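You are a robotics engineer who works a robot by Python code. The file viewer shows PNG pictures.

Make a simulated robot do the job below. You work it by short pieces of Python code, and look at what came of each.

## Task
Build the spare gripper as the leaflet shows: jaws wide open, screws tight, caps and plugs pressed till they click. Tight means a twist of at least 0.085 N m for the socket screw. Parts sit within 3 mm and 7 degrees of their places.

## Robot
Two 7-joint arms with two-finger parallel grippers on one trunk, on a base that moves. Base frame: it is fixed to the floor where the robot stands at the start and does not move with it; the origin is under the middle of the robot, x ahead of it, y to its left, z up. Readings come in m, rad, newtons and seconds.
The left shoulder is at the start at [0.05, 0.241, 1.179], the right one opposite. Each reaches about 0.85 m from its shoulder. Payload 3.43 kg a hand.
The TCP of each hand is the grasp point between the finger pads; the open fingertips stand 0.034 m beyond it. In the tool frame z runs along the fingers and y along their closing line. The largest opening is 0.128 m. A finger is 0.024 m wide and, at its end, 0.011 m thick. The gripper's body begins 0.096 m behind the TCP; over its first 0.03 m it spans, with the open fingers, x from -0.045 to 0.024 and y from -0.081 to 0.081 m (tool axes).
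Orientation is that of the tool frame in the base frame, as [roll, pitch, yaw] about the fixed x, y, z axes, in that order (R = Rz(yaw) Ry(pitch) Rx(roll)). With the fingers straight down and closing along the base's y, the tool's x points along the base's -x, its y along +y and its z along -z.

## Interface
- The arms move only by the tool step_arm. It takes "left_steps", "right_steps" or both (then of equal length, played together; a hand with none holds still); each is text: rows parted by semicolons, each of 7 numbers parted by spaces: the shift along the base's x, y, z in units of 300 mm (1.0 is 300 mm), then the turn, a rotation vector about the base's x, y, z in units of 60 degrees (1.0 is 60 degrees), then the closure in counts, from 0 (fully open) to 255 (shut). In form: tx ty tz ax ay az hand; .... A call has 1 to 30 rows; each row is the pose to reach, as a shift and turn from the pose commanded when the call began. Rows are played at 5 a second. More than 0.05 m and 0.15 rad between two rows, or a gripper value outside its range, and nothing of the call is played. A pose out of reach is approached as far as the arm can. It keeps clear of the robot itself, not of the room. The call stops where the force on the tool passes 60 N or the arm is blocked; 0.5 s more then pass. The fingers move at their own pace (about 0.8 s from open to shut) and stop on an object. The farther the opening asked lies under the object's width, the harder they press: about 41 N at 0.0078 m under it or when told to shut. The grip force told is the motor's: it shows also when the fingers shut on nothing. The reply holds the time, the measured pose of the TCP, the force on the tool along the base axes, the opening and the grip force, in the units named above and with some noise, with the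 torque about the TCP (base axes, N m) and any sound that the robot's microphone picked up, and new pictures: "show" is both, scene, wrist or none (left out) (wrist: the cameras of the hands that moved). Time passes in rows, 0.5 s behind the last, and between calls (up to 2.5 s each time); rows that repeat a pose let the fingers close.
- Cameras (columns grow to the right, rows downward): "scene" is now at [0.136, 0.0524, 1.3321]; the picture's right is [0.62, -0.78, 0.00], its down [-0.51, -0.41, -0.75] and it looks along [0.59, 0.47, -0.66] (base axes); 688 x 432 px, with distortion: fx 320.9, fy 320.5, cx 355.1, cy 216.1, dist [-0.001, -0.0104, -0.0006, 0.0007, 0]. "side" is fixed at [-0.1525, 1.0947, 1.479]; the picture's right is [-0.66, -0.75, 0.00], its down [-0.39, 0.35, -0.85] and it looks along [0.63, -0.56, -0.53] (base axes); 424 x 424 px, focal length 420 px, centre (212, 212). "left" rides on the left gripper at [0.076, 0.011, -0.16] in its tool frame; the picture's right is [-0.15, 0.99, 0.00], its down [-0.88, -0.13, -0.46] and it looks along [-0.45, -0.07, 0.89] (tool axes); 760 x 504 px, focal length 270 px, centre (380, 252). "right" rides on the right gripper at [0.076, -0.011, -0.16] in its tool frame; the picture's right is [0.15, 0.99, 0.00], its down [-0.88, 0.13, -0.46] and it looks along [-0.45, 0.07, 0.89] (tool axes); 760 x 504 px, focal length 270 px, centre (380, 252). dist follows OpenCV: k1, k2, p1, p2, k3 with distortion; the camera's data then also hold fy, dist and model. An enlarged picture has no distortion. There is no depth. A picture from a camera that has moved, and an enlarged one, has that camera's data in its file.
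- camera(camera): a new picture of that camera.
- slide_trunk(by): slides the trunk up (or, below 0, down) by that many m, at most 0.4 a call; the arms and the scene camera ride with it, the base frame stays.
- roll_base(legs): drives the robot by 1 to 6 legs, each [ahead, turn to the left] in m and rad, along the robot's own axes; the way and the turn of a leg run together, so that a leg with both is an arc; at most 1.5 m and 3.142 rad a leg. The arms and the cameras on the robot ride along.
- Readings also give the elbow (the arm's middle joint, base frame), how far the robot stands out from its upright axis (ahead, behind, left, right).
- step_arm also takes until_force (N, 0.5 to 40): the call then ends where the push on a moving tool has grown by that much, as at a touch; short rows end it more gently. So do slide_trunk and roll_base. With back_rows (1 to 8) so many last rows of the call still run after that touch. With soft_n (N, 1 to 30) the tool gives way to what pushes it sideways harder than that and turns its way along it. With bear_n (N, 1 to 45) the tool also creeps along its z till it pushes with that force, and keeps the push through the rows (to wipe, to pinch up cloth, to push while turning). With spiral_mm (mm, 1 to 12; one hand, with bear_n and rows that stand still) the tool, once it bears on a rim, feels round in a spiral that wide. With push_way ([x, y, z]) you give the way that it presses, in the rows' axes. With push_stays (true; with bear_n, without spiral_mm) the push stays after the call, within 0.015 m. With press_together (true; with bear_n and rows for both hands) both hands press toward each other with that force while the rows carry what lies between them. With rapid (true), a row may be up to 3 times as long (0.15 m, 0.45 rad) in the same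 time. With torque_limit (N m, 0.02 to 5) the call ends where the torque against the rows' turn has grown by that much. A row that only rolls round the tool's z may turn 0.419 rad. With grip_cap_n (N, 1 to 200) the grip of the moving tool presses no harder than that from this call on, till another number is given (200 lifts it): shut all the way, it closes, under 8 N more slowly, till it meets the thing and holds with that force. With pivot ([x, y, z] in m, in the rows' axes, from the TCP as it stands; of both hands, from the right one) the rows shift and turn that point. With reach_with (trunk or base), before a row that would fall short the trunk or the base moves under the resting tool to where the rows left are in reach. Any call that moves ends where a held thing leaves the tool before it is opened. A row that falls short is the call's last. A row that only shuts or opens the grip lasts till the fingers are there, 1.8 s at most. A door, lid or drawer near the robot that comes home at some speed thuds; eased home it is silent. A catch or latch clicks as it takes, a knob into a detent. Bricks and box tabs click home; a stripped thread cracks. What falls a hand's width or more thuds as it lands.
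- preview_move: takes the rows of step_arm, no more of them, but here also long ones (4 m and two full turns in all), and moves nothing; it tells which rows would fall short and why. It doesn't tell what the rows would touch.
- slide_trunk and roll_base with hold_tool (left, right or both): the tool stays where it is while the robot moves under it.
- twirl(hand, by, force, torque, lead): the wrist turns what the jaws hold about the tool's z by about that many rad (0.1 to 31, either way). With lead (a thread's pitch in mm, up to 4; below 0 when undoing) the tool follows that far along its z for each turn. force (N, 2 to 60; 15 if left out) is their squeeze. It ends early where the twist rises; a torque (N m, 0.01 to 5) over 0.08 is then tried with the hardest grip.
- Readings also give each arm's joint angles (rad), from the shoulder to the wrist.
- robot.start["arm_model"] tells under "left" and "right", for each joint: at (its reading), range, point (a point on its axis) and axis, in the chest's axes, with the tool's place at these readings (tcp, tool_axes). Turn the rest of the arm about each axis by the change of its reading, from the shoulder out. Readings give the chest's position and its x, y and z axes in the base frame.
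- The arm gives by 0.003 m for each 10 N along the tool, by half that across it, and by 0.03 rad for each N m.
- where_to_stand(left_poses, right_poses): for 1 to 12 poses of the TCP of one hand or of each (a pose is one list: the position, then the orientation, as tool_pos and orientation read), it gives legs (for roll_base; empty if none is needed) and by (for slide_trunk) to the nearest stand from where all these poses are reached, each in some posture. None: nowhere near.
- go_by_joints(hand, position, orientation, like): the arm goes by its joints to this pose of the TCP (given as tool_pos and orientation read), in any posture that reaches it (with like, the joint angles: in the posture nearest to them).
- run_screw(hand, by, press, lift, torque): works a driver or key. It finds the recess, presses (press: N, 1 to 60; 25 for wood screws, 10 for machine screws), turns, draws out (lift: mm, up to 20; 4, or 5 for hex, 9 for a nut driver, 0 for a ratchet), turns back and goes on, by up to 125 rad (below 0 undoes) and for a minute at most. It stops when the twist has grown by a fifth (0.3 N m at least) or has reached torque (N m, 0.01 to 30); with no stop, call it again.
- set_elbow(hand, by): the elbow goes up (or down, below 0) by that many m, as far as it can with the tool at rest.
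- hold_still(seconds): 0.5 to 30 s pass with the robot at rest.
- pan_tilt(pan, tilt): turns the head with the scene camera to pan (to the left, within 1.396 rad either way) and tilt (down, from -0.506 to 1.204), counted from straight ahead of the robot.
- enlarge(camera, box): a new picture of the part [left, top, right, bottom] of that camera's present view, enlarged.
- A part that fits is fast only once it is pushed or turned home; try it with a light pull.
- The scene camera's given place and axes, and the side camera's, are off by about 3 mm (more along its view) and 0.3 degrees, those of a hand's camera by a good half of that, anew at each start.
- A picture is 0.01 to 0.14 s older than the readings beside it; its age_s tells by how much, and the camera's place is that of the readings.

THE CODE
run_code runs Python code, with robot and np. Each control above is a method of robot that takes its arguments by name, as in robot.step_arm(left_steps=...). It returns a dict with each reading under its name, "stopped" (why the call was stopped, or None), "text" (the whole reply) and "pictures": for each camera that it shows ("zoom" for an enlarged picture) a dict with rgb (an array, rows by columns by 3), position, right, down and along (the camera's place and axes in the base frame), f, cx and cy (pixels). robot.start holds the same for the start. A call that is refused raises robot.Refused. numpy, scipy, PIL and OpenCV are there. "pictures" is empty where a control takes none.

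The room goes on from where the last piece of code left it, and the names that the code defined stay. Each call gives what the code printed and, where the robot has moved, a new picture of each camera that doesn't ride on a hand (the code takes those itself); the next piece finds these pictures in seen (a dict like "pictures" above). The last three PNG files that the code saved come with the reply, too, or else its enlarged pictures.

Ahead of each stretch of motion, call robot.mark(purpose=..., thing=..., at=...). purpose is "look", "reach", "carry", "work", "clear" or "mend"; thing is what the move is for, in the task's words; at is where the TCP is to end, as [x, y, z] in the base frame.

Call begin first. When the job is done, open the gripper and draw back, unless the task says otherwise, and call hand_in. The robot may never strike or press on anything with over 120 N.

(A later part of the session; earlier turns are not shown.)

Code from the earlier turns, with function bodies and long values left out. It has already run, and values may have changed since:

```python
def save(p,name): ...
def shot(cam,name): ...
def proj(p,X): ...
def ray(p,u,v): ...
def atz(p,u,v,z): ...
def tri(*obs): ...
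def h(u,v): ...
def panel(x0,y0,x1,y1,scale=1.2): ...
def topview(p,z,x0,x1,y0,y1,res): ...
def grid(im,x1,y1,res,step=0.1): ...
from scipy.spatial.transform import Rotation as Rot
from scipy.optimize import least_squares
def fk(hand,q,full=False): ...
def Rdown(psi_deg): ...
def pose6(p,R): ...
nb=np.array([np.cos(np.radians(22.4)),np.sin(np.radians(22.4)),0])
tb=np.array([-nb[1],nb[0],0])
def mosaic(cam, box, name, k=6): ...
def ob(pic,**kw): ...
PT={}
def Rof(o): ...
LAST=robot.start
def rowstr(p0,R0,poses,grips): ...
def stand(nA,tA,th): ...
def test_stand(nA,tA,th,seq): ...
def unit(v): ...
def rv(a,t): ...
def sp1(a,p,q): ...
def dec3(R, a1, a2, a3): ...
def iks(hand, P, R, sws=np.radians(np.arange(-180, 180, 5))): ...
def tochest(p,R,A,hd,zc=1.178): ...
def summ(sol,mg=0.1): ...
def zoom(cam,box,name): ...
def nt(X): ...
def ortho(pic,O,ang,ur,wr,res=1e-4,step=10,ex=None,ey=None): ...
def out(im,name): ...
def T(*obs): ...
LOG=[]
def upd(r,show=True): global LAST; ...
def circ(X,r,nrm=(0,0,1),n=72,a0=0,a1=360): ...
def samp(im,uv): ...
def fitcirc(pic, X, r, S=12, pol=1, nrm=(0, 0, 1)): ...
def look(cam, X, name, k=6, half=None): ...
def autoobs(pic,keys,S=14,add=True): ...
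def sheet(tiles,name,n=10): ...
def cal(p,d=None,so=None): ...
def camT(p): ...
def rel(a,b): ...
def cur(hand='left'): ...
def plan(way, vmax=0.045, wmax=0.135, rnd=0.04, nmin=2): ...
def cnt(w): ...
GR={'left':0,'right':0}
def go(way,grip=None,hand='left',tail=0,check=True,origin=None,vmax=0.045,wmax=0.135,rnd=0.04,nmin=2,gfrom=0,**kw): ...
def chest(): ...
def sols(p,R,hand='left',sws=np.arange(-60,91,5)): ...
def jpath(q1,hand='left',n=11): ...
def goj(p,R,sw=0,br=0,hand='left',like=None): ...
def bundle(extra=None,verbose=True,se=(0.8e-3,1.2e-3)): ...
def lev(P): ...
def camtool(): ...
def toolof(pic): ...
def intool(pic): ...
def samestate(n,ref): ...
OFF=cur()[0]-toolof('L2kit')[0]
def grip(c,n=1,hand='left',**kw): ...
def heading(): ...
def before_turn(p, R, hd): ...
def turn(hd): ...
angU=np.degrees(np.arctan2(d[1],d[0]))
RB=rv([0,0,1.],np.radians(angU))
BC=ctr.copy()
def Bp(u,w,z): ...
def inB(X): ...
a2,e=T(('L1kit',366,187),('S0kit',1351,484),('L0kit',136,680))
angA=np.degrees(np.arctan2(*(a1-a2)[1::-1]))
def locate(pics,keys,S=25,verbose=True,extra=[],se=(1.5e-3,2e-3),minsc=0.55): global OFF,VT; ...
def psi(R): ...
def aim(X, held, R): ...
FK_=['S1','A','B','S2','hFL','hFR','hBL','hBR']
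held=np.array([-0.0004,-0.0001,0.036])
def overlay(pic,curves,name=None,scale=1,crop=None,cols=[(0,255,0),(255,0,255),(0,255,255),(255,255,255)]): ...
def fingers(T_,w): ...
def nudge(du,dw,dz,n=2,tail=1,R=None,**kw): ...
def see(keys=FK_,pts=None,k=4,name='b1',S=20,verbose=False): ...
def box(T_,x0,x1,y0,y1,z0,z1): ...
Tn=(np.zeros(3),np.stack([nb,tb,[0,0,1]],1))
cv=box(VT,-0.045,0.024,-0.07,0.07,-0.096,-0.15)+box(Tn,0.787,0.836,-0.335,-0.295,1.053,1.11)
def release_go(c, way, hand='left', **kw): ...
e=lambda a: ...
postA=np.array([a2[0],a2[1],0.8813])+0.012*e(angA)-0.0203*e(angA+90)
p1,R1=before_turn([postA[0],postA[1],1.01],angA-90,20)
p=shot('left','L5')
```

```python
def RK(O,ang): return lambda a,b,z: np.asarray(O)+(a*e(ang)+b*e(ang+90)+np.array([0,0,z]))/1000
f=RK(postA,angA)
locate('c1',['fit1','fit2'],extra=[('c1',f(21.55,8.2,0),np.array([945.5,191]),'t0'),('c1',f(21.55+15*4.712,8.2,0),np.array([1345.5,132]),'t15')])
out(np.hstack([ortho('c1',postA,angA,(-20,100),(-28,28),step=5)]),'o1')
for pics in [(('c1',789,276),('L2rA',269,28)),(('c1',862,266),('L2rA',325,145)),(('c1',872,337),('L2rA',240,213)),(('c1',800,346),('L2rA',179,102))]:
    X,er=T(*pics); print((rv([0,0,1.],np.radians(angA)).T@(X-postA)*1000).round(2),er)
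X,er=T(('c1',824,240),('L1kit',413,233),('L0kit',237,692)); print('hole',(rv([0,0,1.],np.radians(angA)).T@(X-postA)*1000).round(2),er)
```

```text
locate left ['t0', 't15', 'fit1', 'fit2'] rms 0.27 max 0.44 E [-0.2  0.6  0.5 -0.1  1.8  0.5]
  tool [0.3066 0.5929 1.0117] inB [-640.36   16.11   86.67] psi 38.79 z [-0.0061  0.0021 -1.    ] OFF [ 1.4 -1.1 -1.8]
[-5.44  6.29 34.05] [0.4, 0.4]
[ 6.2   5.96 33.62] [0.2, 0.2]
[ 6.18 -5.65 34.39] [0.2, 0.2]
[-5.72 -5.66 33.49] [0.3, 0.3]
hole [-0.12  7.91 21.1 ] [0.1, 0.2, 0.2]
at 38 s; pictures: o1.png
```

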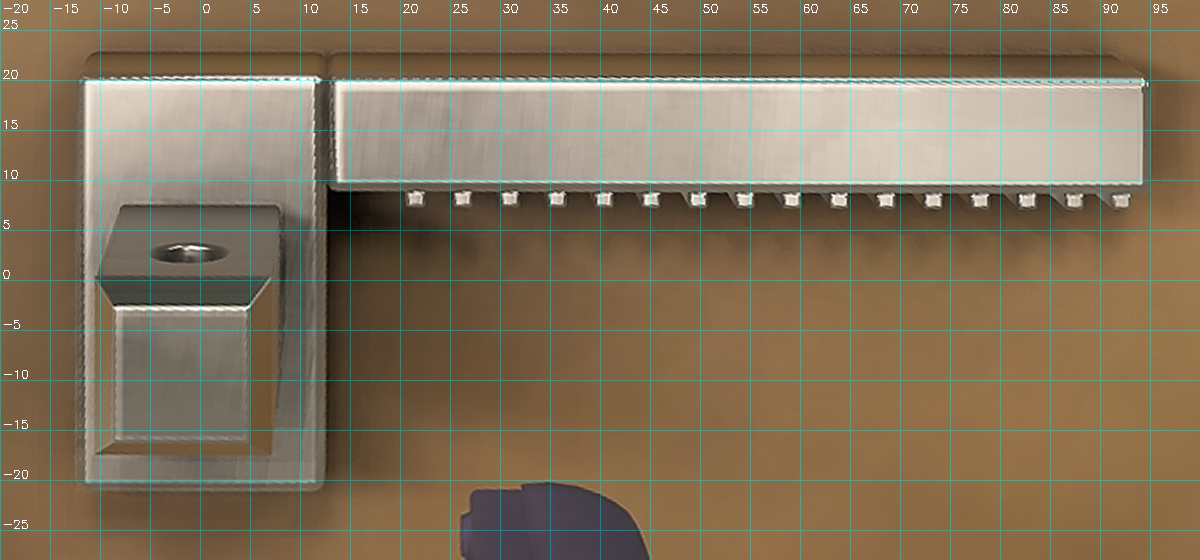

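```python
def pick(p,R,c_open=None,c=255,via=[],vmax=0.03,**kw):
    p0,R0=cur(); R=Rdown(R) if np.isscalar(R) else R
    w=[(p0,R0)]+[(np.array(a,float),Rdown(b) if np.isscalar(b) else b) for a,b in via]+[(np.array(p),R)]
    rows,wi=plan(w,vmax,0.135,kw.pop('rnd',0.02)); g=GR['left'] if c_open is None else c_open
    s=rowstr(p0,R0,rows+[rows[-1]]*2,[g]*(len(rows)+1)+[c])
    t=robot.preview_move(left_steps=s)['text']
    if 'would fall short' in t: print('PREVIEW',t); raise RuntimeError('short')
    GR['left']=c; return upd(robot.step_arm(left_steps=s,**kw))
r=pick(postA+[0,0,0.040]+OFF,38.9)
look('left',[postA,postA+[0,0,0.034],f(95,21,0),f(-12,21,0)],'c2')
```

```text
t 40.5 stop: None | L [0.3105 0.5879 0.9197] psi 38.99 z [-0.002  0.001 -1.   ] F [-0.9, 0.1, 0.1] T [-0.03, -0.01, 0.04] w 0.0156 g 40.9 q [1.625, 1.045, -1.707, 1.927, -1.576, 1.477, -1.936]
    left_mean force : [-0.07, 0.13, 0.11]
    right_mean force : [-0.14, 0.15, 0.28]
    left joints allow a turn about the tool's z of : [1.047, -4.887]
at 41 s; pictures: scene, side, c2.png
```

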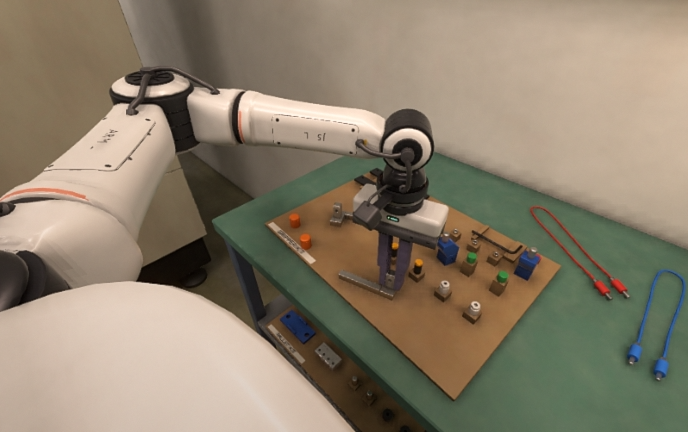

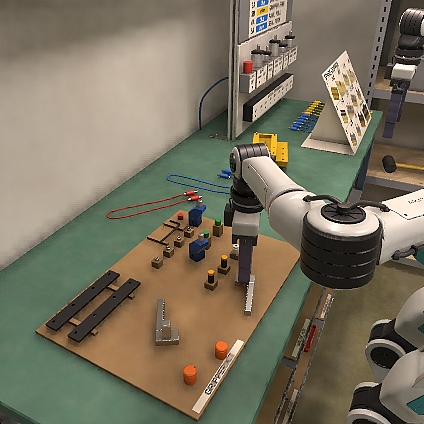

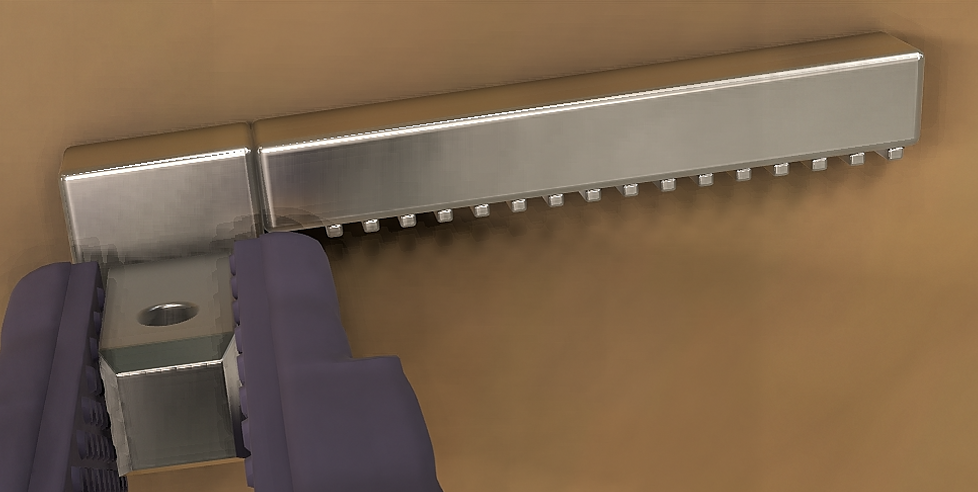

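```python
def fit_held(pic,pts,x0,fix_tilt=True,verbose=True):
    # pts: list of (model point m, uv); pose of the model in the tool frame: x0=(R0,t0)
    p=intool(pic); R0,t0=x0
    def pose(x): return Rot.from_rotvec(x[3:]).as_matrix()@R0,t0+x[:3]
    def res(x):
        R,t=pose(x); return np.r_[np.concatenate([proj(p,R@np.array(m)/1000+t)-uv for m,uv in pts])/0.6,x[3:5]/(0.003 if fix_tilt else 0.03),x[:3]/0.005]
    s=least_squares(res,np.zeros(6),x_scale=1e-3); R,t=pose(s.x)
    if verbose: print('held t',(t*1000).round(2),'rot deg',np.degrees(s.x[3:]).round(2),'res',(res(s.x)[:-5]*0.6).round(1))
    return R,t
RrA=np.array([[0,1,0],[1,0,0],[0,0,-1.]]).T   # rack a -> tool +y, b -> tool +x, up -> -z
t15=21.55+15*4.712
HR=fit_held('c2',[((21.55,8.2,0),(335,231)),((t15,8.2,0),(895.5,153)),((21.55+7*4.712,8.2,0),(593,196)),((0,8,21),(168,314)),((-6,6,34),(116,374)),((6,6,34),(222,362))],(RrA,np.array([0,0,0.04])))
robot.mark(purpose='carry',thing='rack',at=[float(v) for v in Bp(69,0,40)])
pB=Bp(55,-5,100); p1,R1=before_turn(pB,40,-56); print(p1,summ(sols(p1,R1)))
r=go([(cur()[0]+[0,0,0.085],None),(p1,R1)])
r=turn(-56)
p=shot('left','L6'); p['cam']='left'
```

```text
held t [ 0.65 -0.09 41.08] rot deg [-0.16 -0.32 -0.03] res [ 0.2  0.1 -0.4  0.5  0.3 -0.7 -0.2 -2.2 -0.2  2.2  0.3 -0. ]
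[0.3046 0.8553 1.025 ]  s0w1:[-20,25] s0w0:[-20,25] s1w1:[20,60] s1w0:[20,60]
t 43.7 stop: None | L [0.3036 0.8552 1.0242] psi -243.89 z [ 0.007  0.006 -1.   ] F [0.0, -0.1, -3.1] T [0.04, -0.08, -0.01] w 0.0156 g 41.0 q [1.801, 1.051, -1.658, 1.005, -1.538, 1.717, -1.517]
    left joints allow a turn about the tool's z of : [1.396, -4.538]
t 47.4 stop: None | L [0.7393 0.0584 1.0253] psi 40.89 z [ 0.002  0.002 -1.   ] F [0.4, 1.0, -2.9] T [-0.01, -0.08, 0.03] w 0.0156 g 41.3 q [1.799, 1.042, -1.66, 0.99, -1.538, 1.724, -1.522]
heading -55.18634938008795 [0.072 0.16  1.177]
at 47 s; pictures: scene, side, L6.png
```

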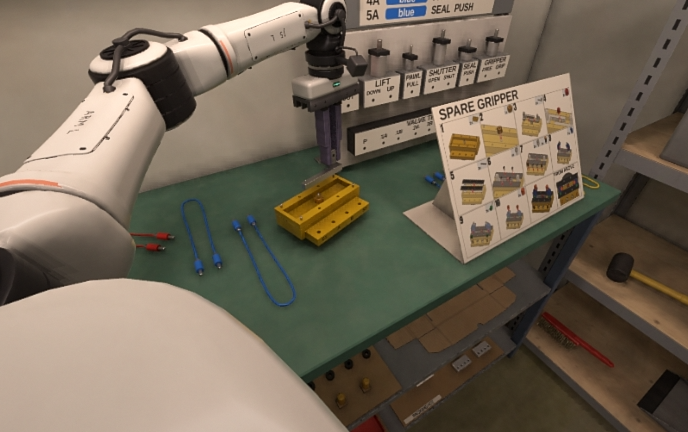

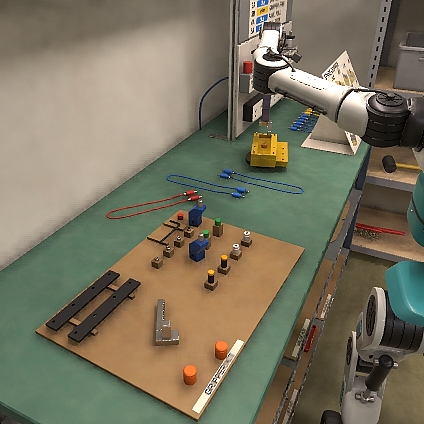

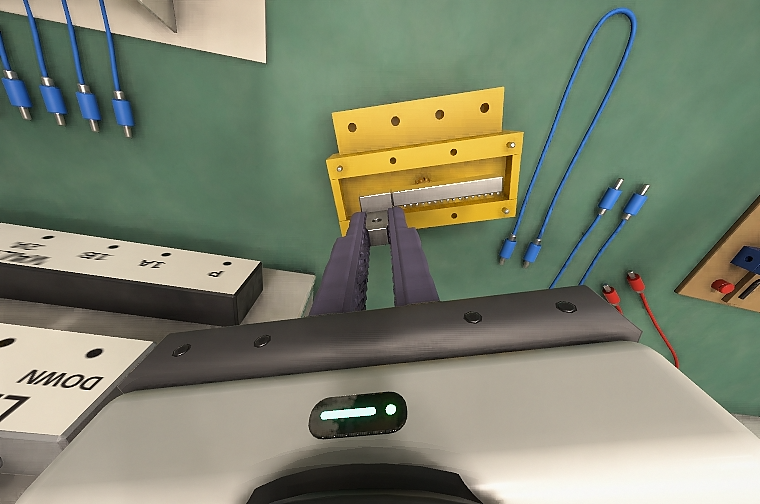

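```python
mosaic('left',[335,95,525,250],'c3'); locate('c3',FK_)
pT=intool('c3')
for m in [(21.55,8.2,0),(t15,8.2,0),(0,8,21),(-6,6,34),(6,6,34)]: print(m,proj(pT,HR[0]@np.array(m)/1000+HR[1]).round(1))
def rackcurves(R,t):
    g=lambda *v:np.array([R@np.array(m)/1000+t for m in v])
    return [g((-12.3,-20.8,0),(-12.3,20.8,0),(95,20.8,0),(95,9.2,0),(12.3,9.2,0),(12.3,-20.8,0),(-12.3,-20.8,0)),g((-6,-6,34),(-6,6,34),(6,6,34),(6,-6,34),(-6,-6,34))]+[g((a-0.7,7.5,0),(a+0.7,7.5,0),(a+0.7,8.9,0),(a-0.7,8.9,0),(a-0.7,7.5,0)) for a in 21.55+4.712*np.arange(0,16,3)]
overlay(pT,rackcurves(*HR),'o1',scale=1.3,cols=[(0,255,0)])
look('scene',Bp(20,0,30),'b2')
```

```text
locate left ['S1', 'A', 'B', 'S2', 'hFL', 'hFR', 'hBL'] rms 0.06 max 0.13 E [-0.8  0.9 -1.1  0.2 -0.4 -0. ]
  tool [0.7377 0.0591 1.027 ] inB [ 45.7    3.71 102.03] psi 40.54 z [-0.0016 -0.0016 -1.    ] OFF [ 1.6 -0.7 -1.7]
(21.55, 8.2, 0) [419.2 669.1]
(92.22999999999999, 8.2, 0) [979.1 591.5]
(0, 8, 21) [251.8 749.8]
(-6, 6, 34) [199.8 814.2]
(6, 6, 34) [306.3 800. ]
at 47 s; pictures: c3.png, o1.png, b2.png
```

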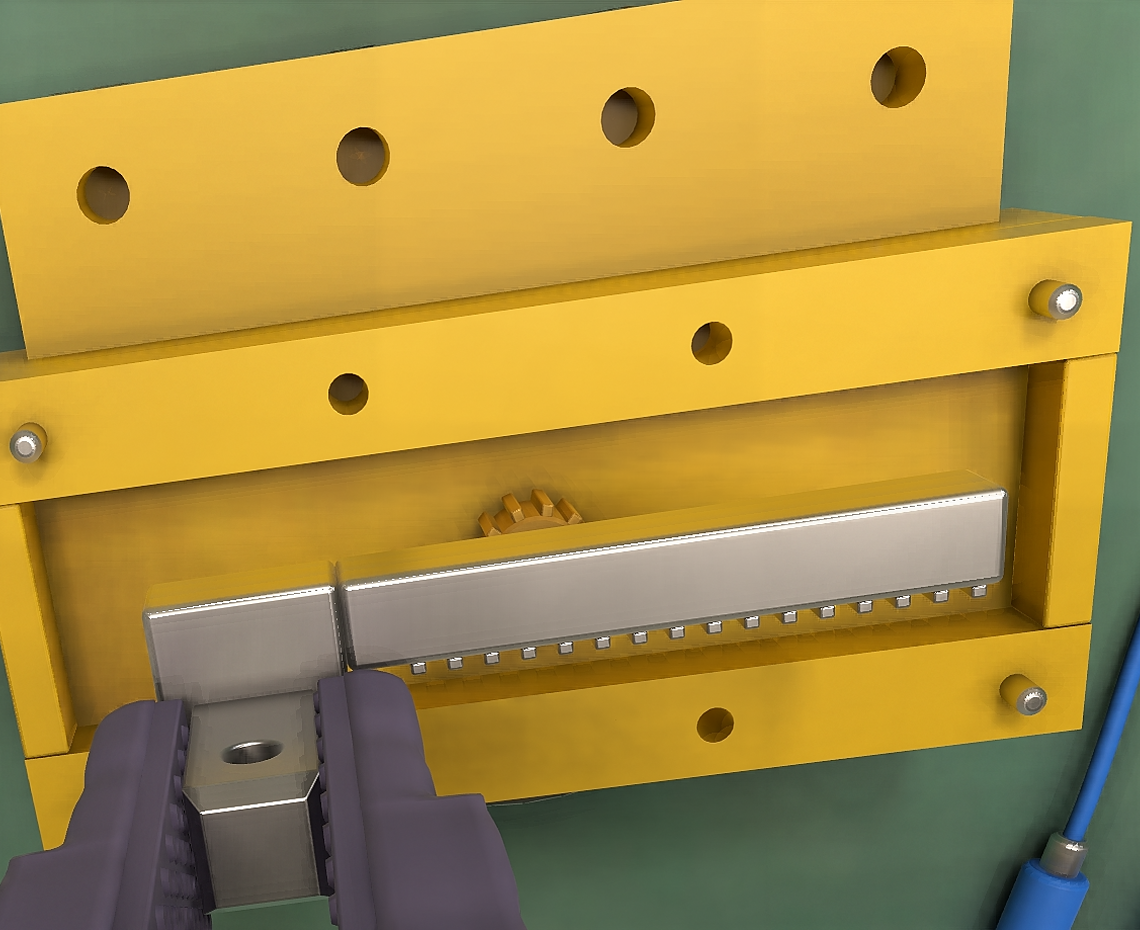

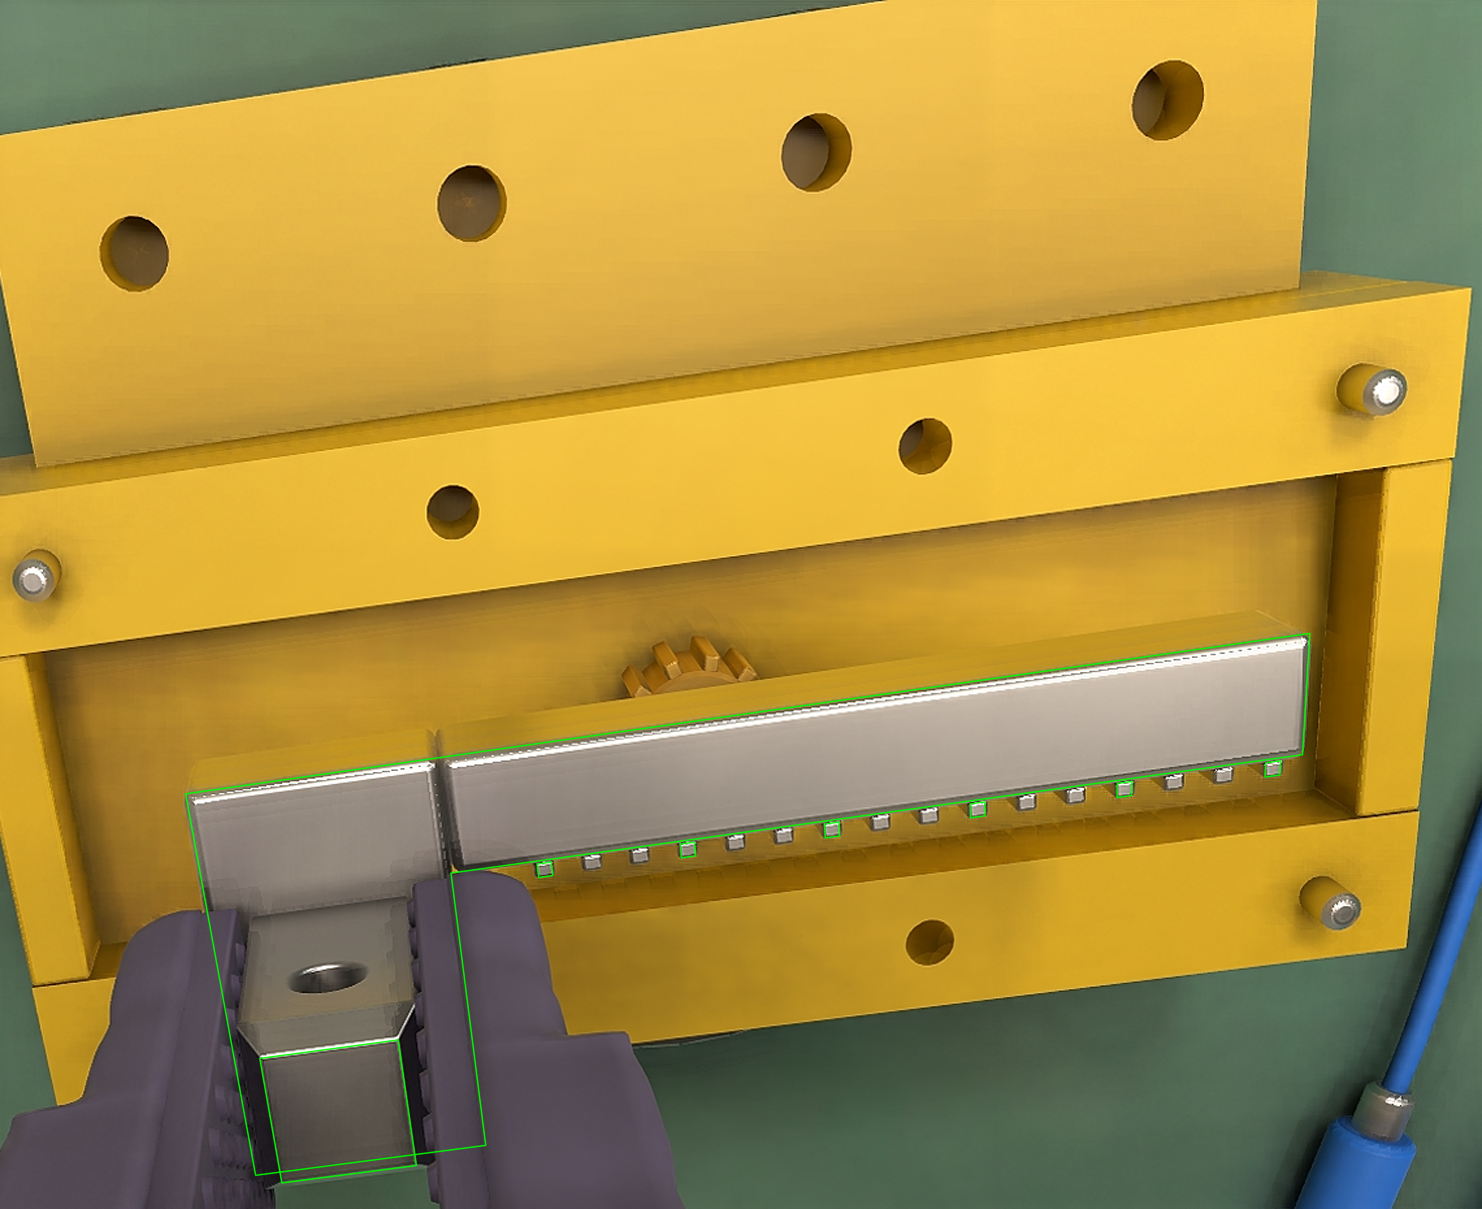

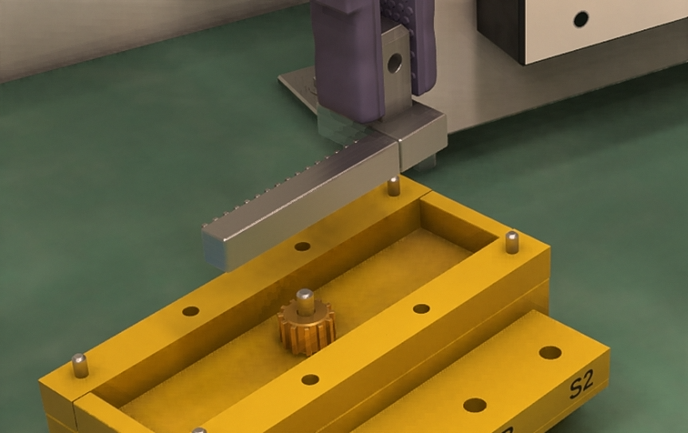

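```python
def vis2read(p,R):
    # vision-frame tool pose -> pose to command (relative to the last located state)
    R=Rdown(R) if np.isscalar(R) else R
    return np.asarray(p)+OFF, R@VT[1].T@cur()[1]
def heldto(X,R,h=None):
    R=Rdown(R) if np.isscalar(R) else R
    return vis2read(np.asarray(X)-R@(held if h is None else h),R)
held=HR[1].copy()
r=go([heldto(Bp(68.5,0,35),39.96),heldto(Bp(68.5,0,15),39.96)],vmax=0.025,tail=1,rnd=0.02); see()
look('scene',Bp(30,0,5),'b2'); look('side',Bp(30,0,5),'b3')
```

```text
t 48.8 stop: None | L [0.7507 0.038  0.9793] psi 40.26 z [-0.  0. -1.] F [-0.6, -0.1, -2.3] T [-0.02, -0.05, -0.01] w 0.0156 g 40.7 q [1.693, 0.967, -1.662, 0.873, -1.527, 1.623, -1.573]
    left joints allow a turn about the tool's z of : [1.396, -4.538]
held at [68.69 -0.65 15.19] psi 40.00 z [ 0.0002 -0.0015 -1.    ] read [70.2  0.1 54.3]
at 49 s; pictures: scene, side, b1.png, b2.png, b3.png
```

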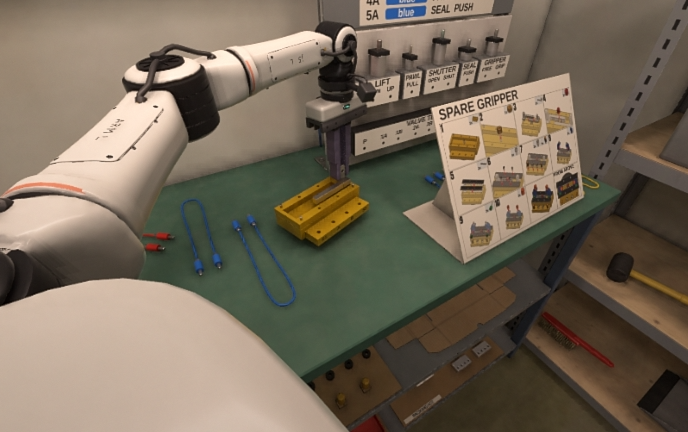

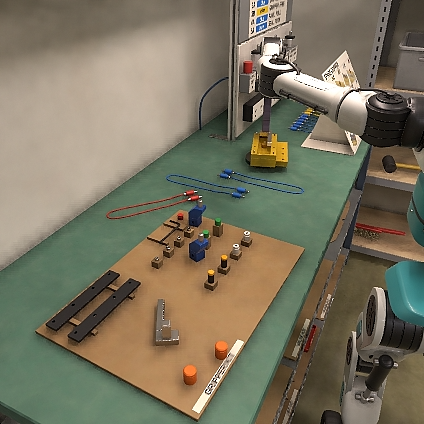

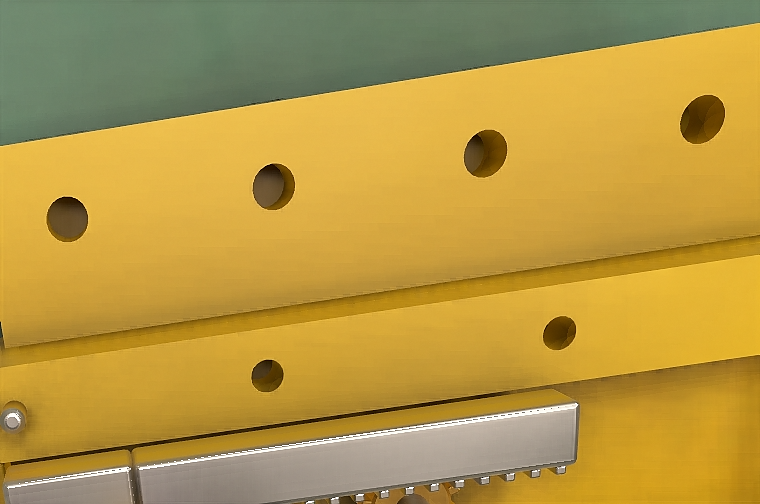

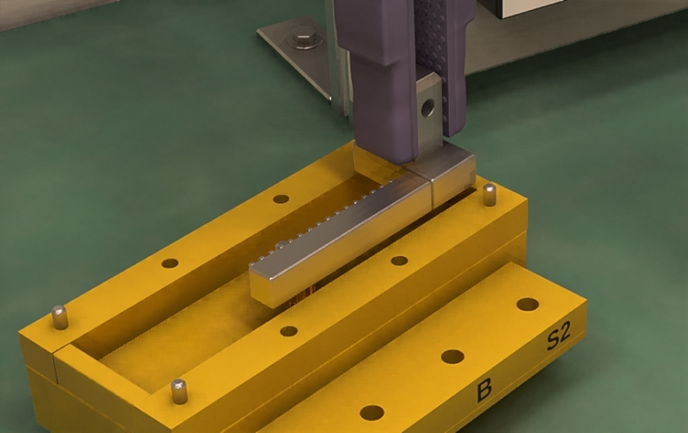

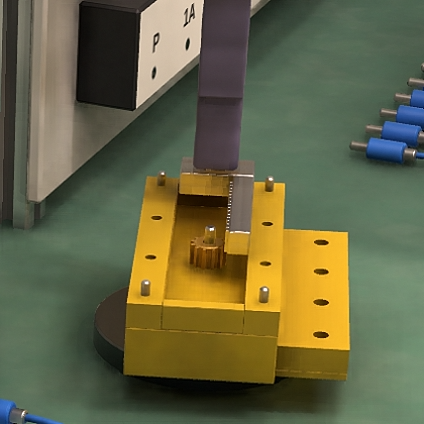

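```python
def rows_B(rows,g=None,**kw):
    # rows: (du,dw,dz) in mm, body axes, from the commanded pose
    g=GR['left'] if g is None else g
    s='; '.join(' '.join('%.5f'%v for v in RB@np.array(r_[:3])/300)+' 0 0 0 %d'%g for r_ in rows); GR['left']=g
    return upd(robot.step_arm(left_steps=s,**kw))
r=rows_B([(-0.1,0.45,-1.5)]+[(-0.1,0.45,-z) for z in (4,7,10,13,16,18.5)],until_force=6); see()
look('scene',Bp(30,0,5),'b2')
```

```text
t 50.2 stop: stopped in row 4 (left hand): the force on the tool changed by as much as was asked; the commanded pose now lies on the row's line, as far along as the tool got | L [0.7529 0.0393 0.9756] psi 40.26 z [-0.  0. -1.] F [0.6, 1.0, -1.8] T [-0.03, -0.03, -0.02] w 0.0156 g 40.4 q [1.686, 0.965, -1.66, 0.86, -1.527, 1.616, -1.581]
    left joints allow a turn about the tool's z of : [1.396, -4.538]
    stopped in row 4 (left hand) : the force on the tool changed by as much as was asked; the commanded pose now lies on the row's line, as far along as the tool got
held at [69.42  1.48 11.79] psi 40.02 z [ 0.0004 -0.0025 -1.    ] read [70.6  2.6 50.6]
at 50 s; pictures: scene, side, b1.png, b2.png
```

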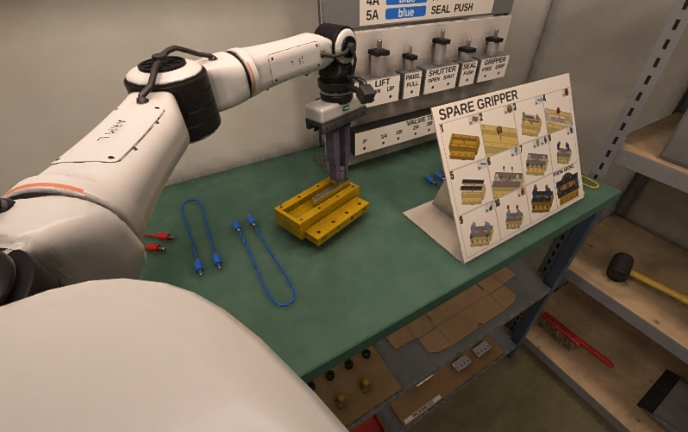

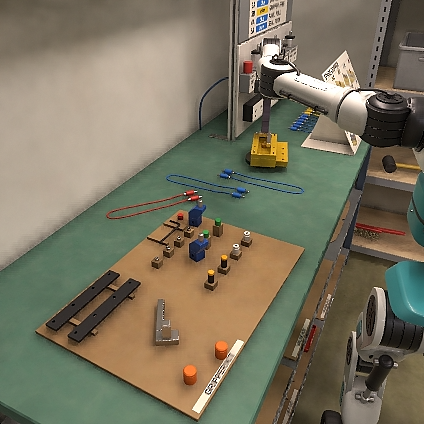

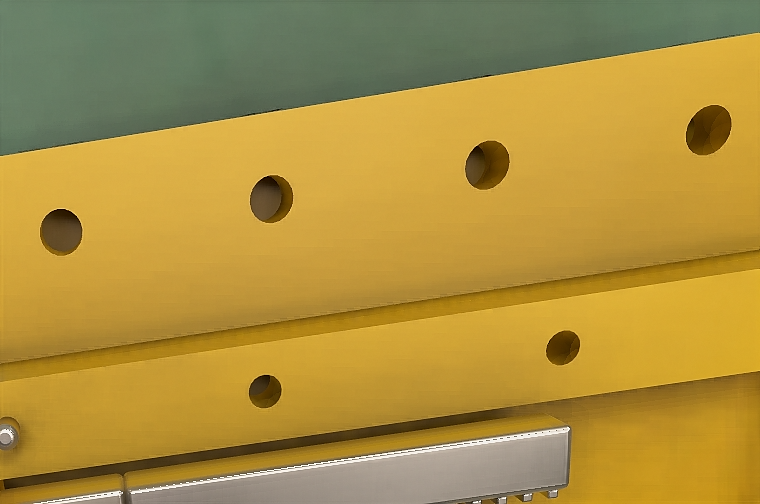

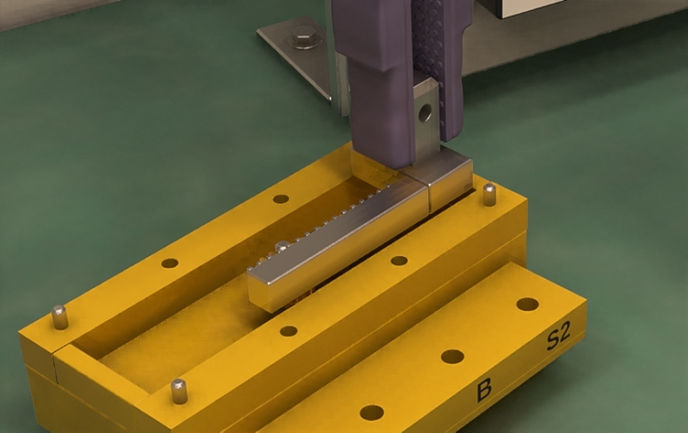

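```python
for r_ in LOG[-14:]: 
    pc=np.array(r_['chest position']); Rc=np.array(r_['chest axes']).T; print(r_['t'],inB(r_['left_tool_pos']).round(1),inB(pc+Rc@fk('left',r_['left_joint angles'])[0]).round(1),r_['left_joint angles'],r_['left_elbow'],r_['chest position'])
pc,Rc=chest(); P,R,pts,axs=fk('left',LAST['left_joint angles'],True)
J=np.array([RB.T@Rc@np.cross(axs[i],P-pts[i]) for i in range(7)]).T; print(J.round(3))
mosaic('left',[335,150,480,250],'c3'); samestate('c3','b1')
overlay(intool('c3'),rackcurves(*HR),'o1',scale=1.3,cols=[(0,255,0)])
```

```text
24.2 [  1.3 -15.9  84.1] [  2.4 -16.8  84.3] [1.831, 1.096, -1.74, 1.26, -1.477, 1.667, -1.292] [0.5301, 0.3309, 1.2137] [0.0057, 0.1747, 1.177]
26.0 [  1.5 -16.5  84.1] [  2.5 -17.8  84.5] [1.831, 1.094, -1.74, 1.26, -1.477, 1.669, -1.292] [0.5298, 0.3292, 1.2163] [0.0056, 0.1746, 1.177]
27.0 [ 0.1  1.1 47.8] [ 0.4  0.7 46.1] [1.756, 1.122, -1.751, 1.244, -1.494, 1.587, -1.389] [0.5302, 0.3372, 1.2014] [0.0056, 0.1747, 1.177]
27.8 [ 1.8 -0.8 44.4] [ 3.2 -0.9 42.4] [1.747, 1.114, -1.752, 1.236, -1.492, 1.576, -1.389] [0.5325, 0.333, 1.2023] [0.0056, 0.1746, 1.177]
28.3 [ 1.6 -0.7 44.4] [ 3.2 -0.9 42.4] [1.747, 1.114, -1.752, 1.236, -1.492, 1.576, -1.389] [0.5325, 0.333, 1.2023] [0.0056, 0.1746, 1.177]
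29.1 [ 0.3  0.2 42.7] [ 0.9  0.3 41.8] [1.747, 1.122, -1.752, 1.246, -1.496, 1.576, -1.388] [0.5311, 0.334, 1.2027] [0.0055, 0.1746, 1.177]
31.2 [ 0.4  0.3 21. ] [ 1.9  0.1 20.8] [1.703, 1.122, -1.756, 1.246, -1.499, 1.527, -1.388] [0.5287, 0.3347, 1.1913] [0.0055, 0.1746, 1.177]
34.9 [ -79.  -210.4   84.5] [ -79.5 -209.2   84.7] [1.806, 1.045, -1.641, 1.908, -1.417, 1.663, -1.953] [0.532, 0.316, 1.2166] [0.0052, 0.1752, 1.1776]
38.5 [-638.6   16.5   84.9] [-638.4   16.    85.2] [1.805, 1.044, -1.639, 1.902, -1.415, 1.663, -1.955] [0.0389, 0.7173, 1.2175] [0.0053, 0.1751, 1.1776]
40.5 [-634.    15.9   -5.3] [-634.3   15.2   -4.7] [1.625, 1.045, -1.707, 1.927, -1.576, 1.477, -1.936] [0.0398, 0.7181, 1.1856] [0.0053, 0.1753, 1.1776]
43.7 [-843.3  182.3   99.2] [-844.2  182.   100.8] [1.801, 1.051, -1.658, 1.005, -1.538, 1.717, -1.517] [0.0346, 0.7168, 1.216] [0.0053, 0.1755, 1.1771]
47.4 [ 47.2   4.5 100.3] [46.7  4.6 99.9] [1.799, 1.042, -1.66, 0.99, -1.538, 1.724, -1.522] [0.5412, 0.2796, 1.2139] [0.0057, 0.1753, 1.1771]
48.8 [70.2  0.1 54.3] [69.6  0.8 54. ] [1.693, 0.967, -1.662, 0.873, -1.527, 1.623, -1.573] [0.5384, 0.2548, 1.1991] [0.0055, 0.1752, 1.1771]
50.2 [70.6  2.6 50.6] [71.4  2.8 51.9] [1.686, 0.965, -1.66, 0.86, -1.527, 1.616, -1.581] [0.5404, 0.2523, 1.1971] [0.0056, 0.1742, 1.1775]
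[[ 0.2   -0.251  0.17   0.015  0.004 -0.236 -0.   ]
 [-0.018  0.486 -0.161 -0.289 -0.236 -0.004 -0.   ]
 [ 0.488 -0.034  0.234 -0.013 -0.    -0.    -0.   ]]
at 50 s; pictures: c3.png, o1.png
```

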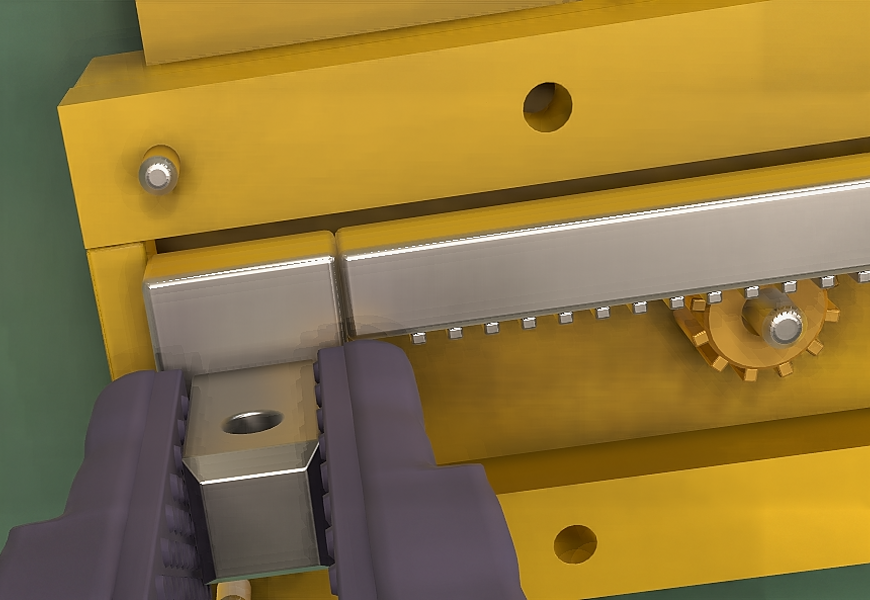

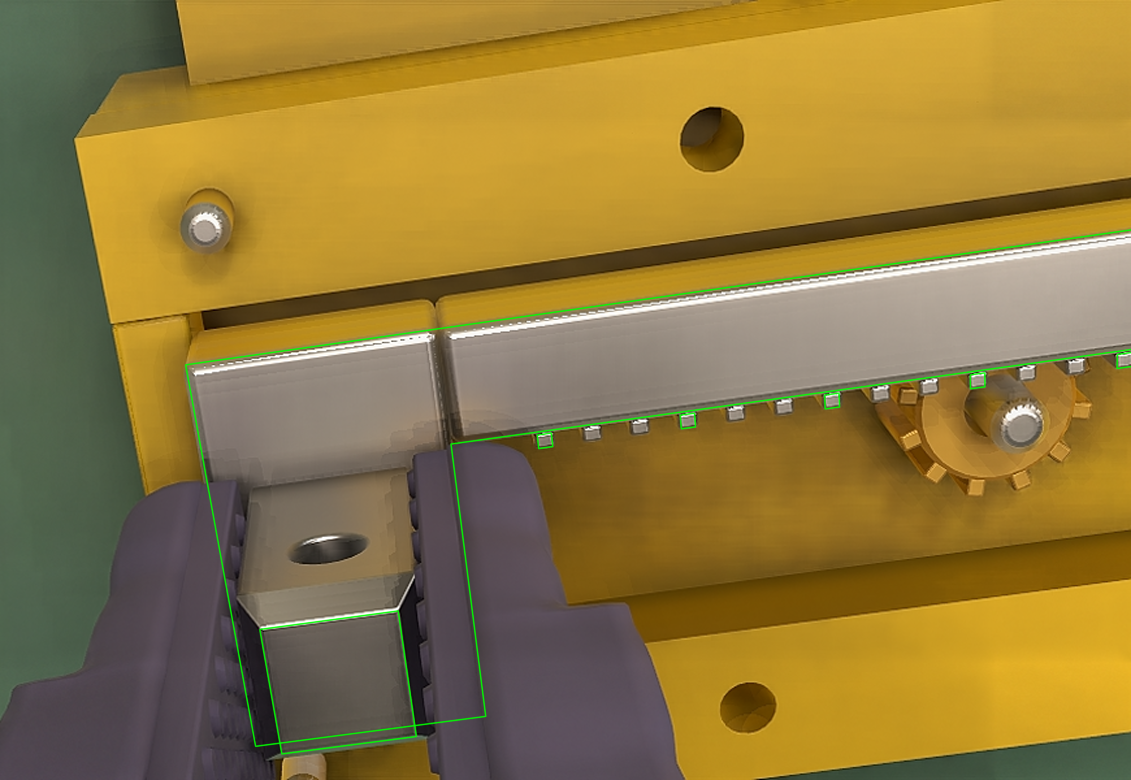

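```python
robot.mark(purpose='work',thing='rack',at=[float(v) for v in Bp(68.5,0,40.5)])
r=rows_B([(-0.9*s,-1.5*s,0) for s in (0.35,0.7,1,1,1,1,1,1)],bear_n=5); see(); print(r['text'])
look('scene',Bp(30,0,5),'b2')
```

```text
t 52.1 stop: None | L [0.7502 0.0395 0.9636] psi 40.26 z [-0.  0. -1.] F [0.6, -1.5, -2.8] T [-0.06, -0.01, -0.03] w 0.0156 g 41.2 q [1.662, 0.976, -1.66, 0.883, -1.525, 1.593, -1.569]
    left_mean force : [0.28, -0.05, -2.7]
    right_mean force : [0.09, 0.11, -0.13]
    left joints allow a turn about the tool's z of : [1.396, -4.538]
held at [67.93 -0.12  0.01] psi 40.01 z [-0.0008 -0.0017 -1.    ] read [68.7  0.7 38.6]
t: 52.1
left_tool_pos: [0.7502, 0.0395, 0.9636]
left_orientation: [3.141, 0.0, -2.439]
left_force: [0.6, -1.5, -2.8]
left_mean force: [0.28, -0.05, -2.7]
left_torque: [-0.06, -0.01, -0.03]
left_width: 0.0156
left_grip_force: 41.2
left_joint angles: [1.662, 0.976, -1.66, 0.883, -1.525, 1.593, -1.569]
left_elbow: [0.5391, 0.2551, 1.1915]
right_tool_pos: [-0.0894, -0.1948, 1.0878]
right_orientation: [-3.142, 0.0, 2.176]
right_force: [0.5, 0.3, 0.2]
right_mean force: [0.09, 0.11, -0.13]
right_torque: [-0.01, 0.02, -0.01]
right_width: 0.128
right_grip_force: 0.0
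right_joint angles: [1.885, 1.351, -1.227, 2.419, -1.011, 1.929, -1.958]
right_elbow: [-0.3635, -0.2359, 1.2088]
left joints allow a turn about the tool's z of: [1.396, -4.538]
trunk travel left (down, up): [-0.348, 0.053]
robot x, y, heading: [0.0042, 0.1734, -0.959]
stands out: [0.604, 0.28, 0.581, 0.603]
chest position: [0.0058, 0.1741, 1.1776]
chest axes: [[0.5706, -0.8212, -0.0003], [0.8212, 0.5706, -0.0002], [0.0003, -0.0001, 1.0]]
head pan, tilt: [0.801, 0.681]
at 52 s; pictures: scene, side, b1.png, b2.png
```

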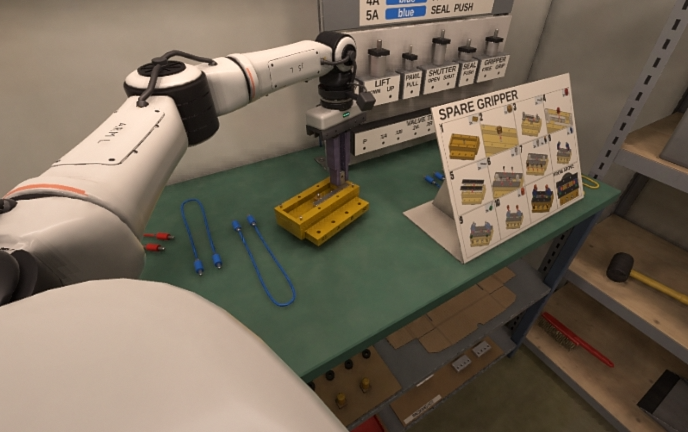

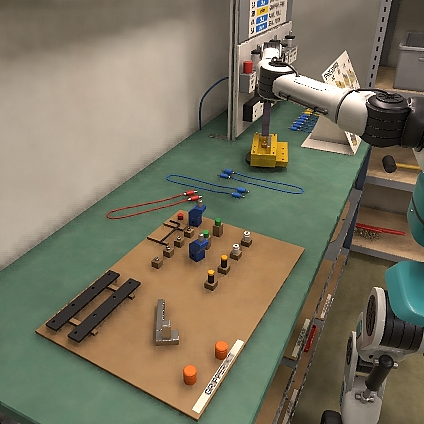

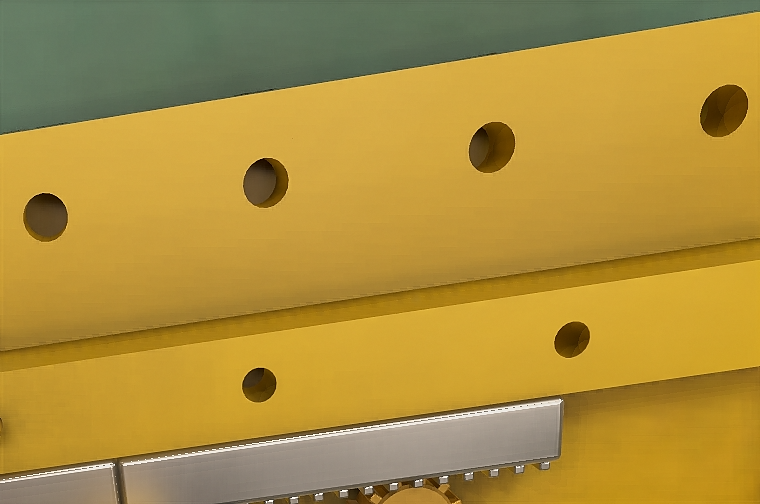

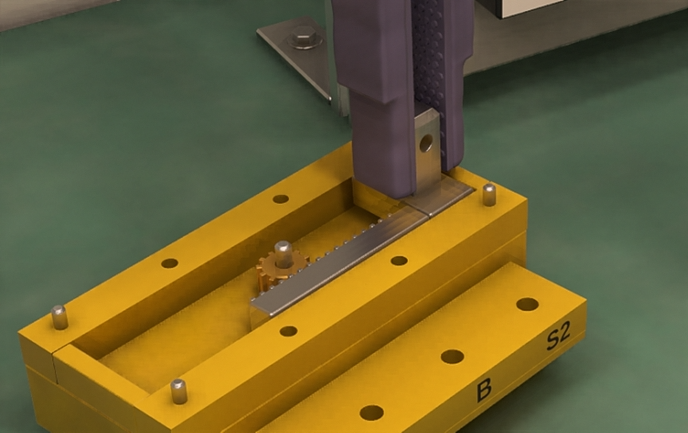

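```python
r=rows_B([(0.7,0,-0.3),(1.4,0,-0.7)],until_force=7); see()
mosaic('left',[335,150,520,250],'c3'); samestate('c3','b1')
out(ortho('c3',BC,angU,(-35,95),(-30,30),step=5),'o1')
```

```text
t 52.8 stop: None | L [0.7511 0.039  0.963 ] psi 40.26 z [ 0.001  0.002 -1.   ] F [0.0, 0.4, -2.1] T [-0.02, -0.05, 0.01] w 0.0156 g 40.8 q [1.66, 0.969, -1.66, 0.876, -1.527, 1.592, -1.571]
    left joints allow a turn about the tool's z of : [1.396, -4.538]
held at [69.28 -0.25 -0.9 ] psi 40.01 z [-0.001   0.0008 -1.    ] read [69.7  1.  38. ]
at 53 s; pictures: scene, side, b1.png, c3.png, o1.png
```

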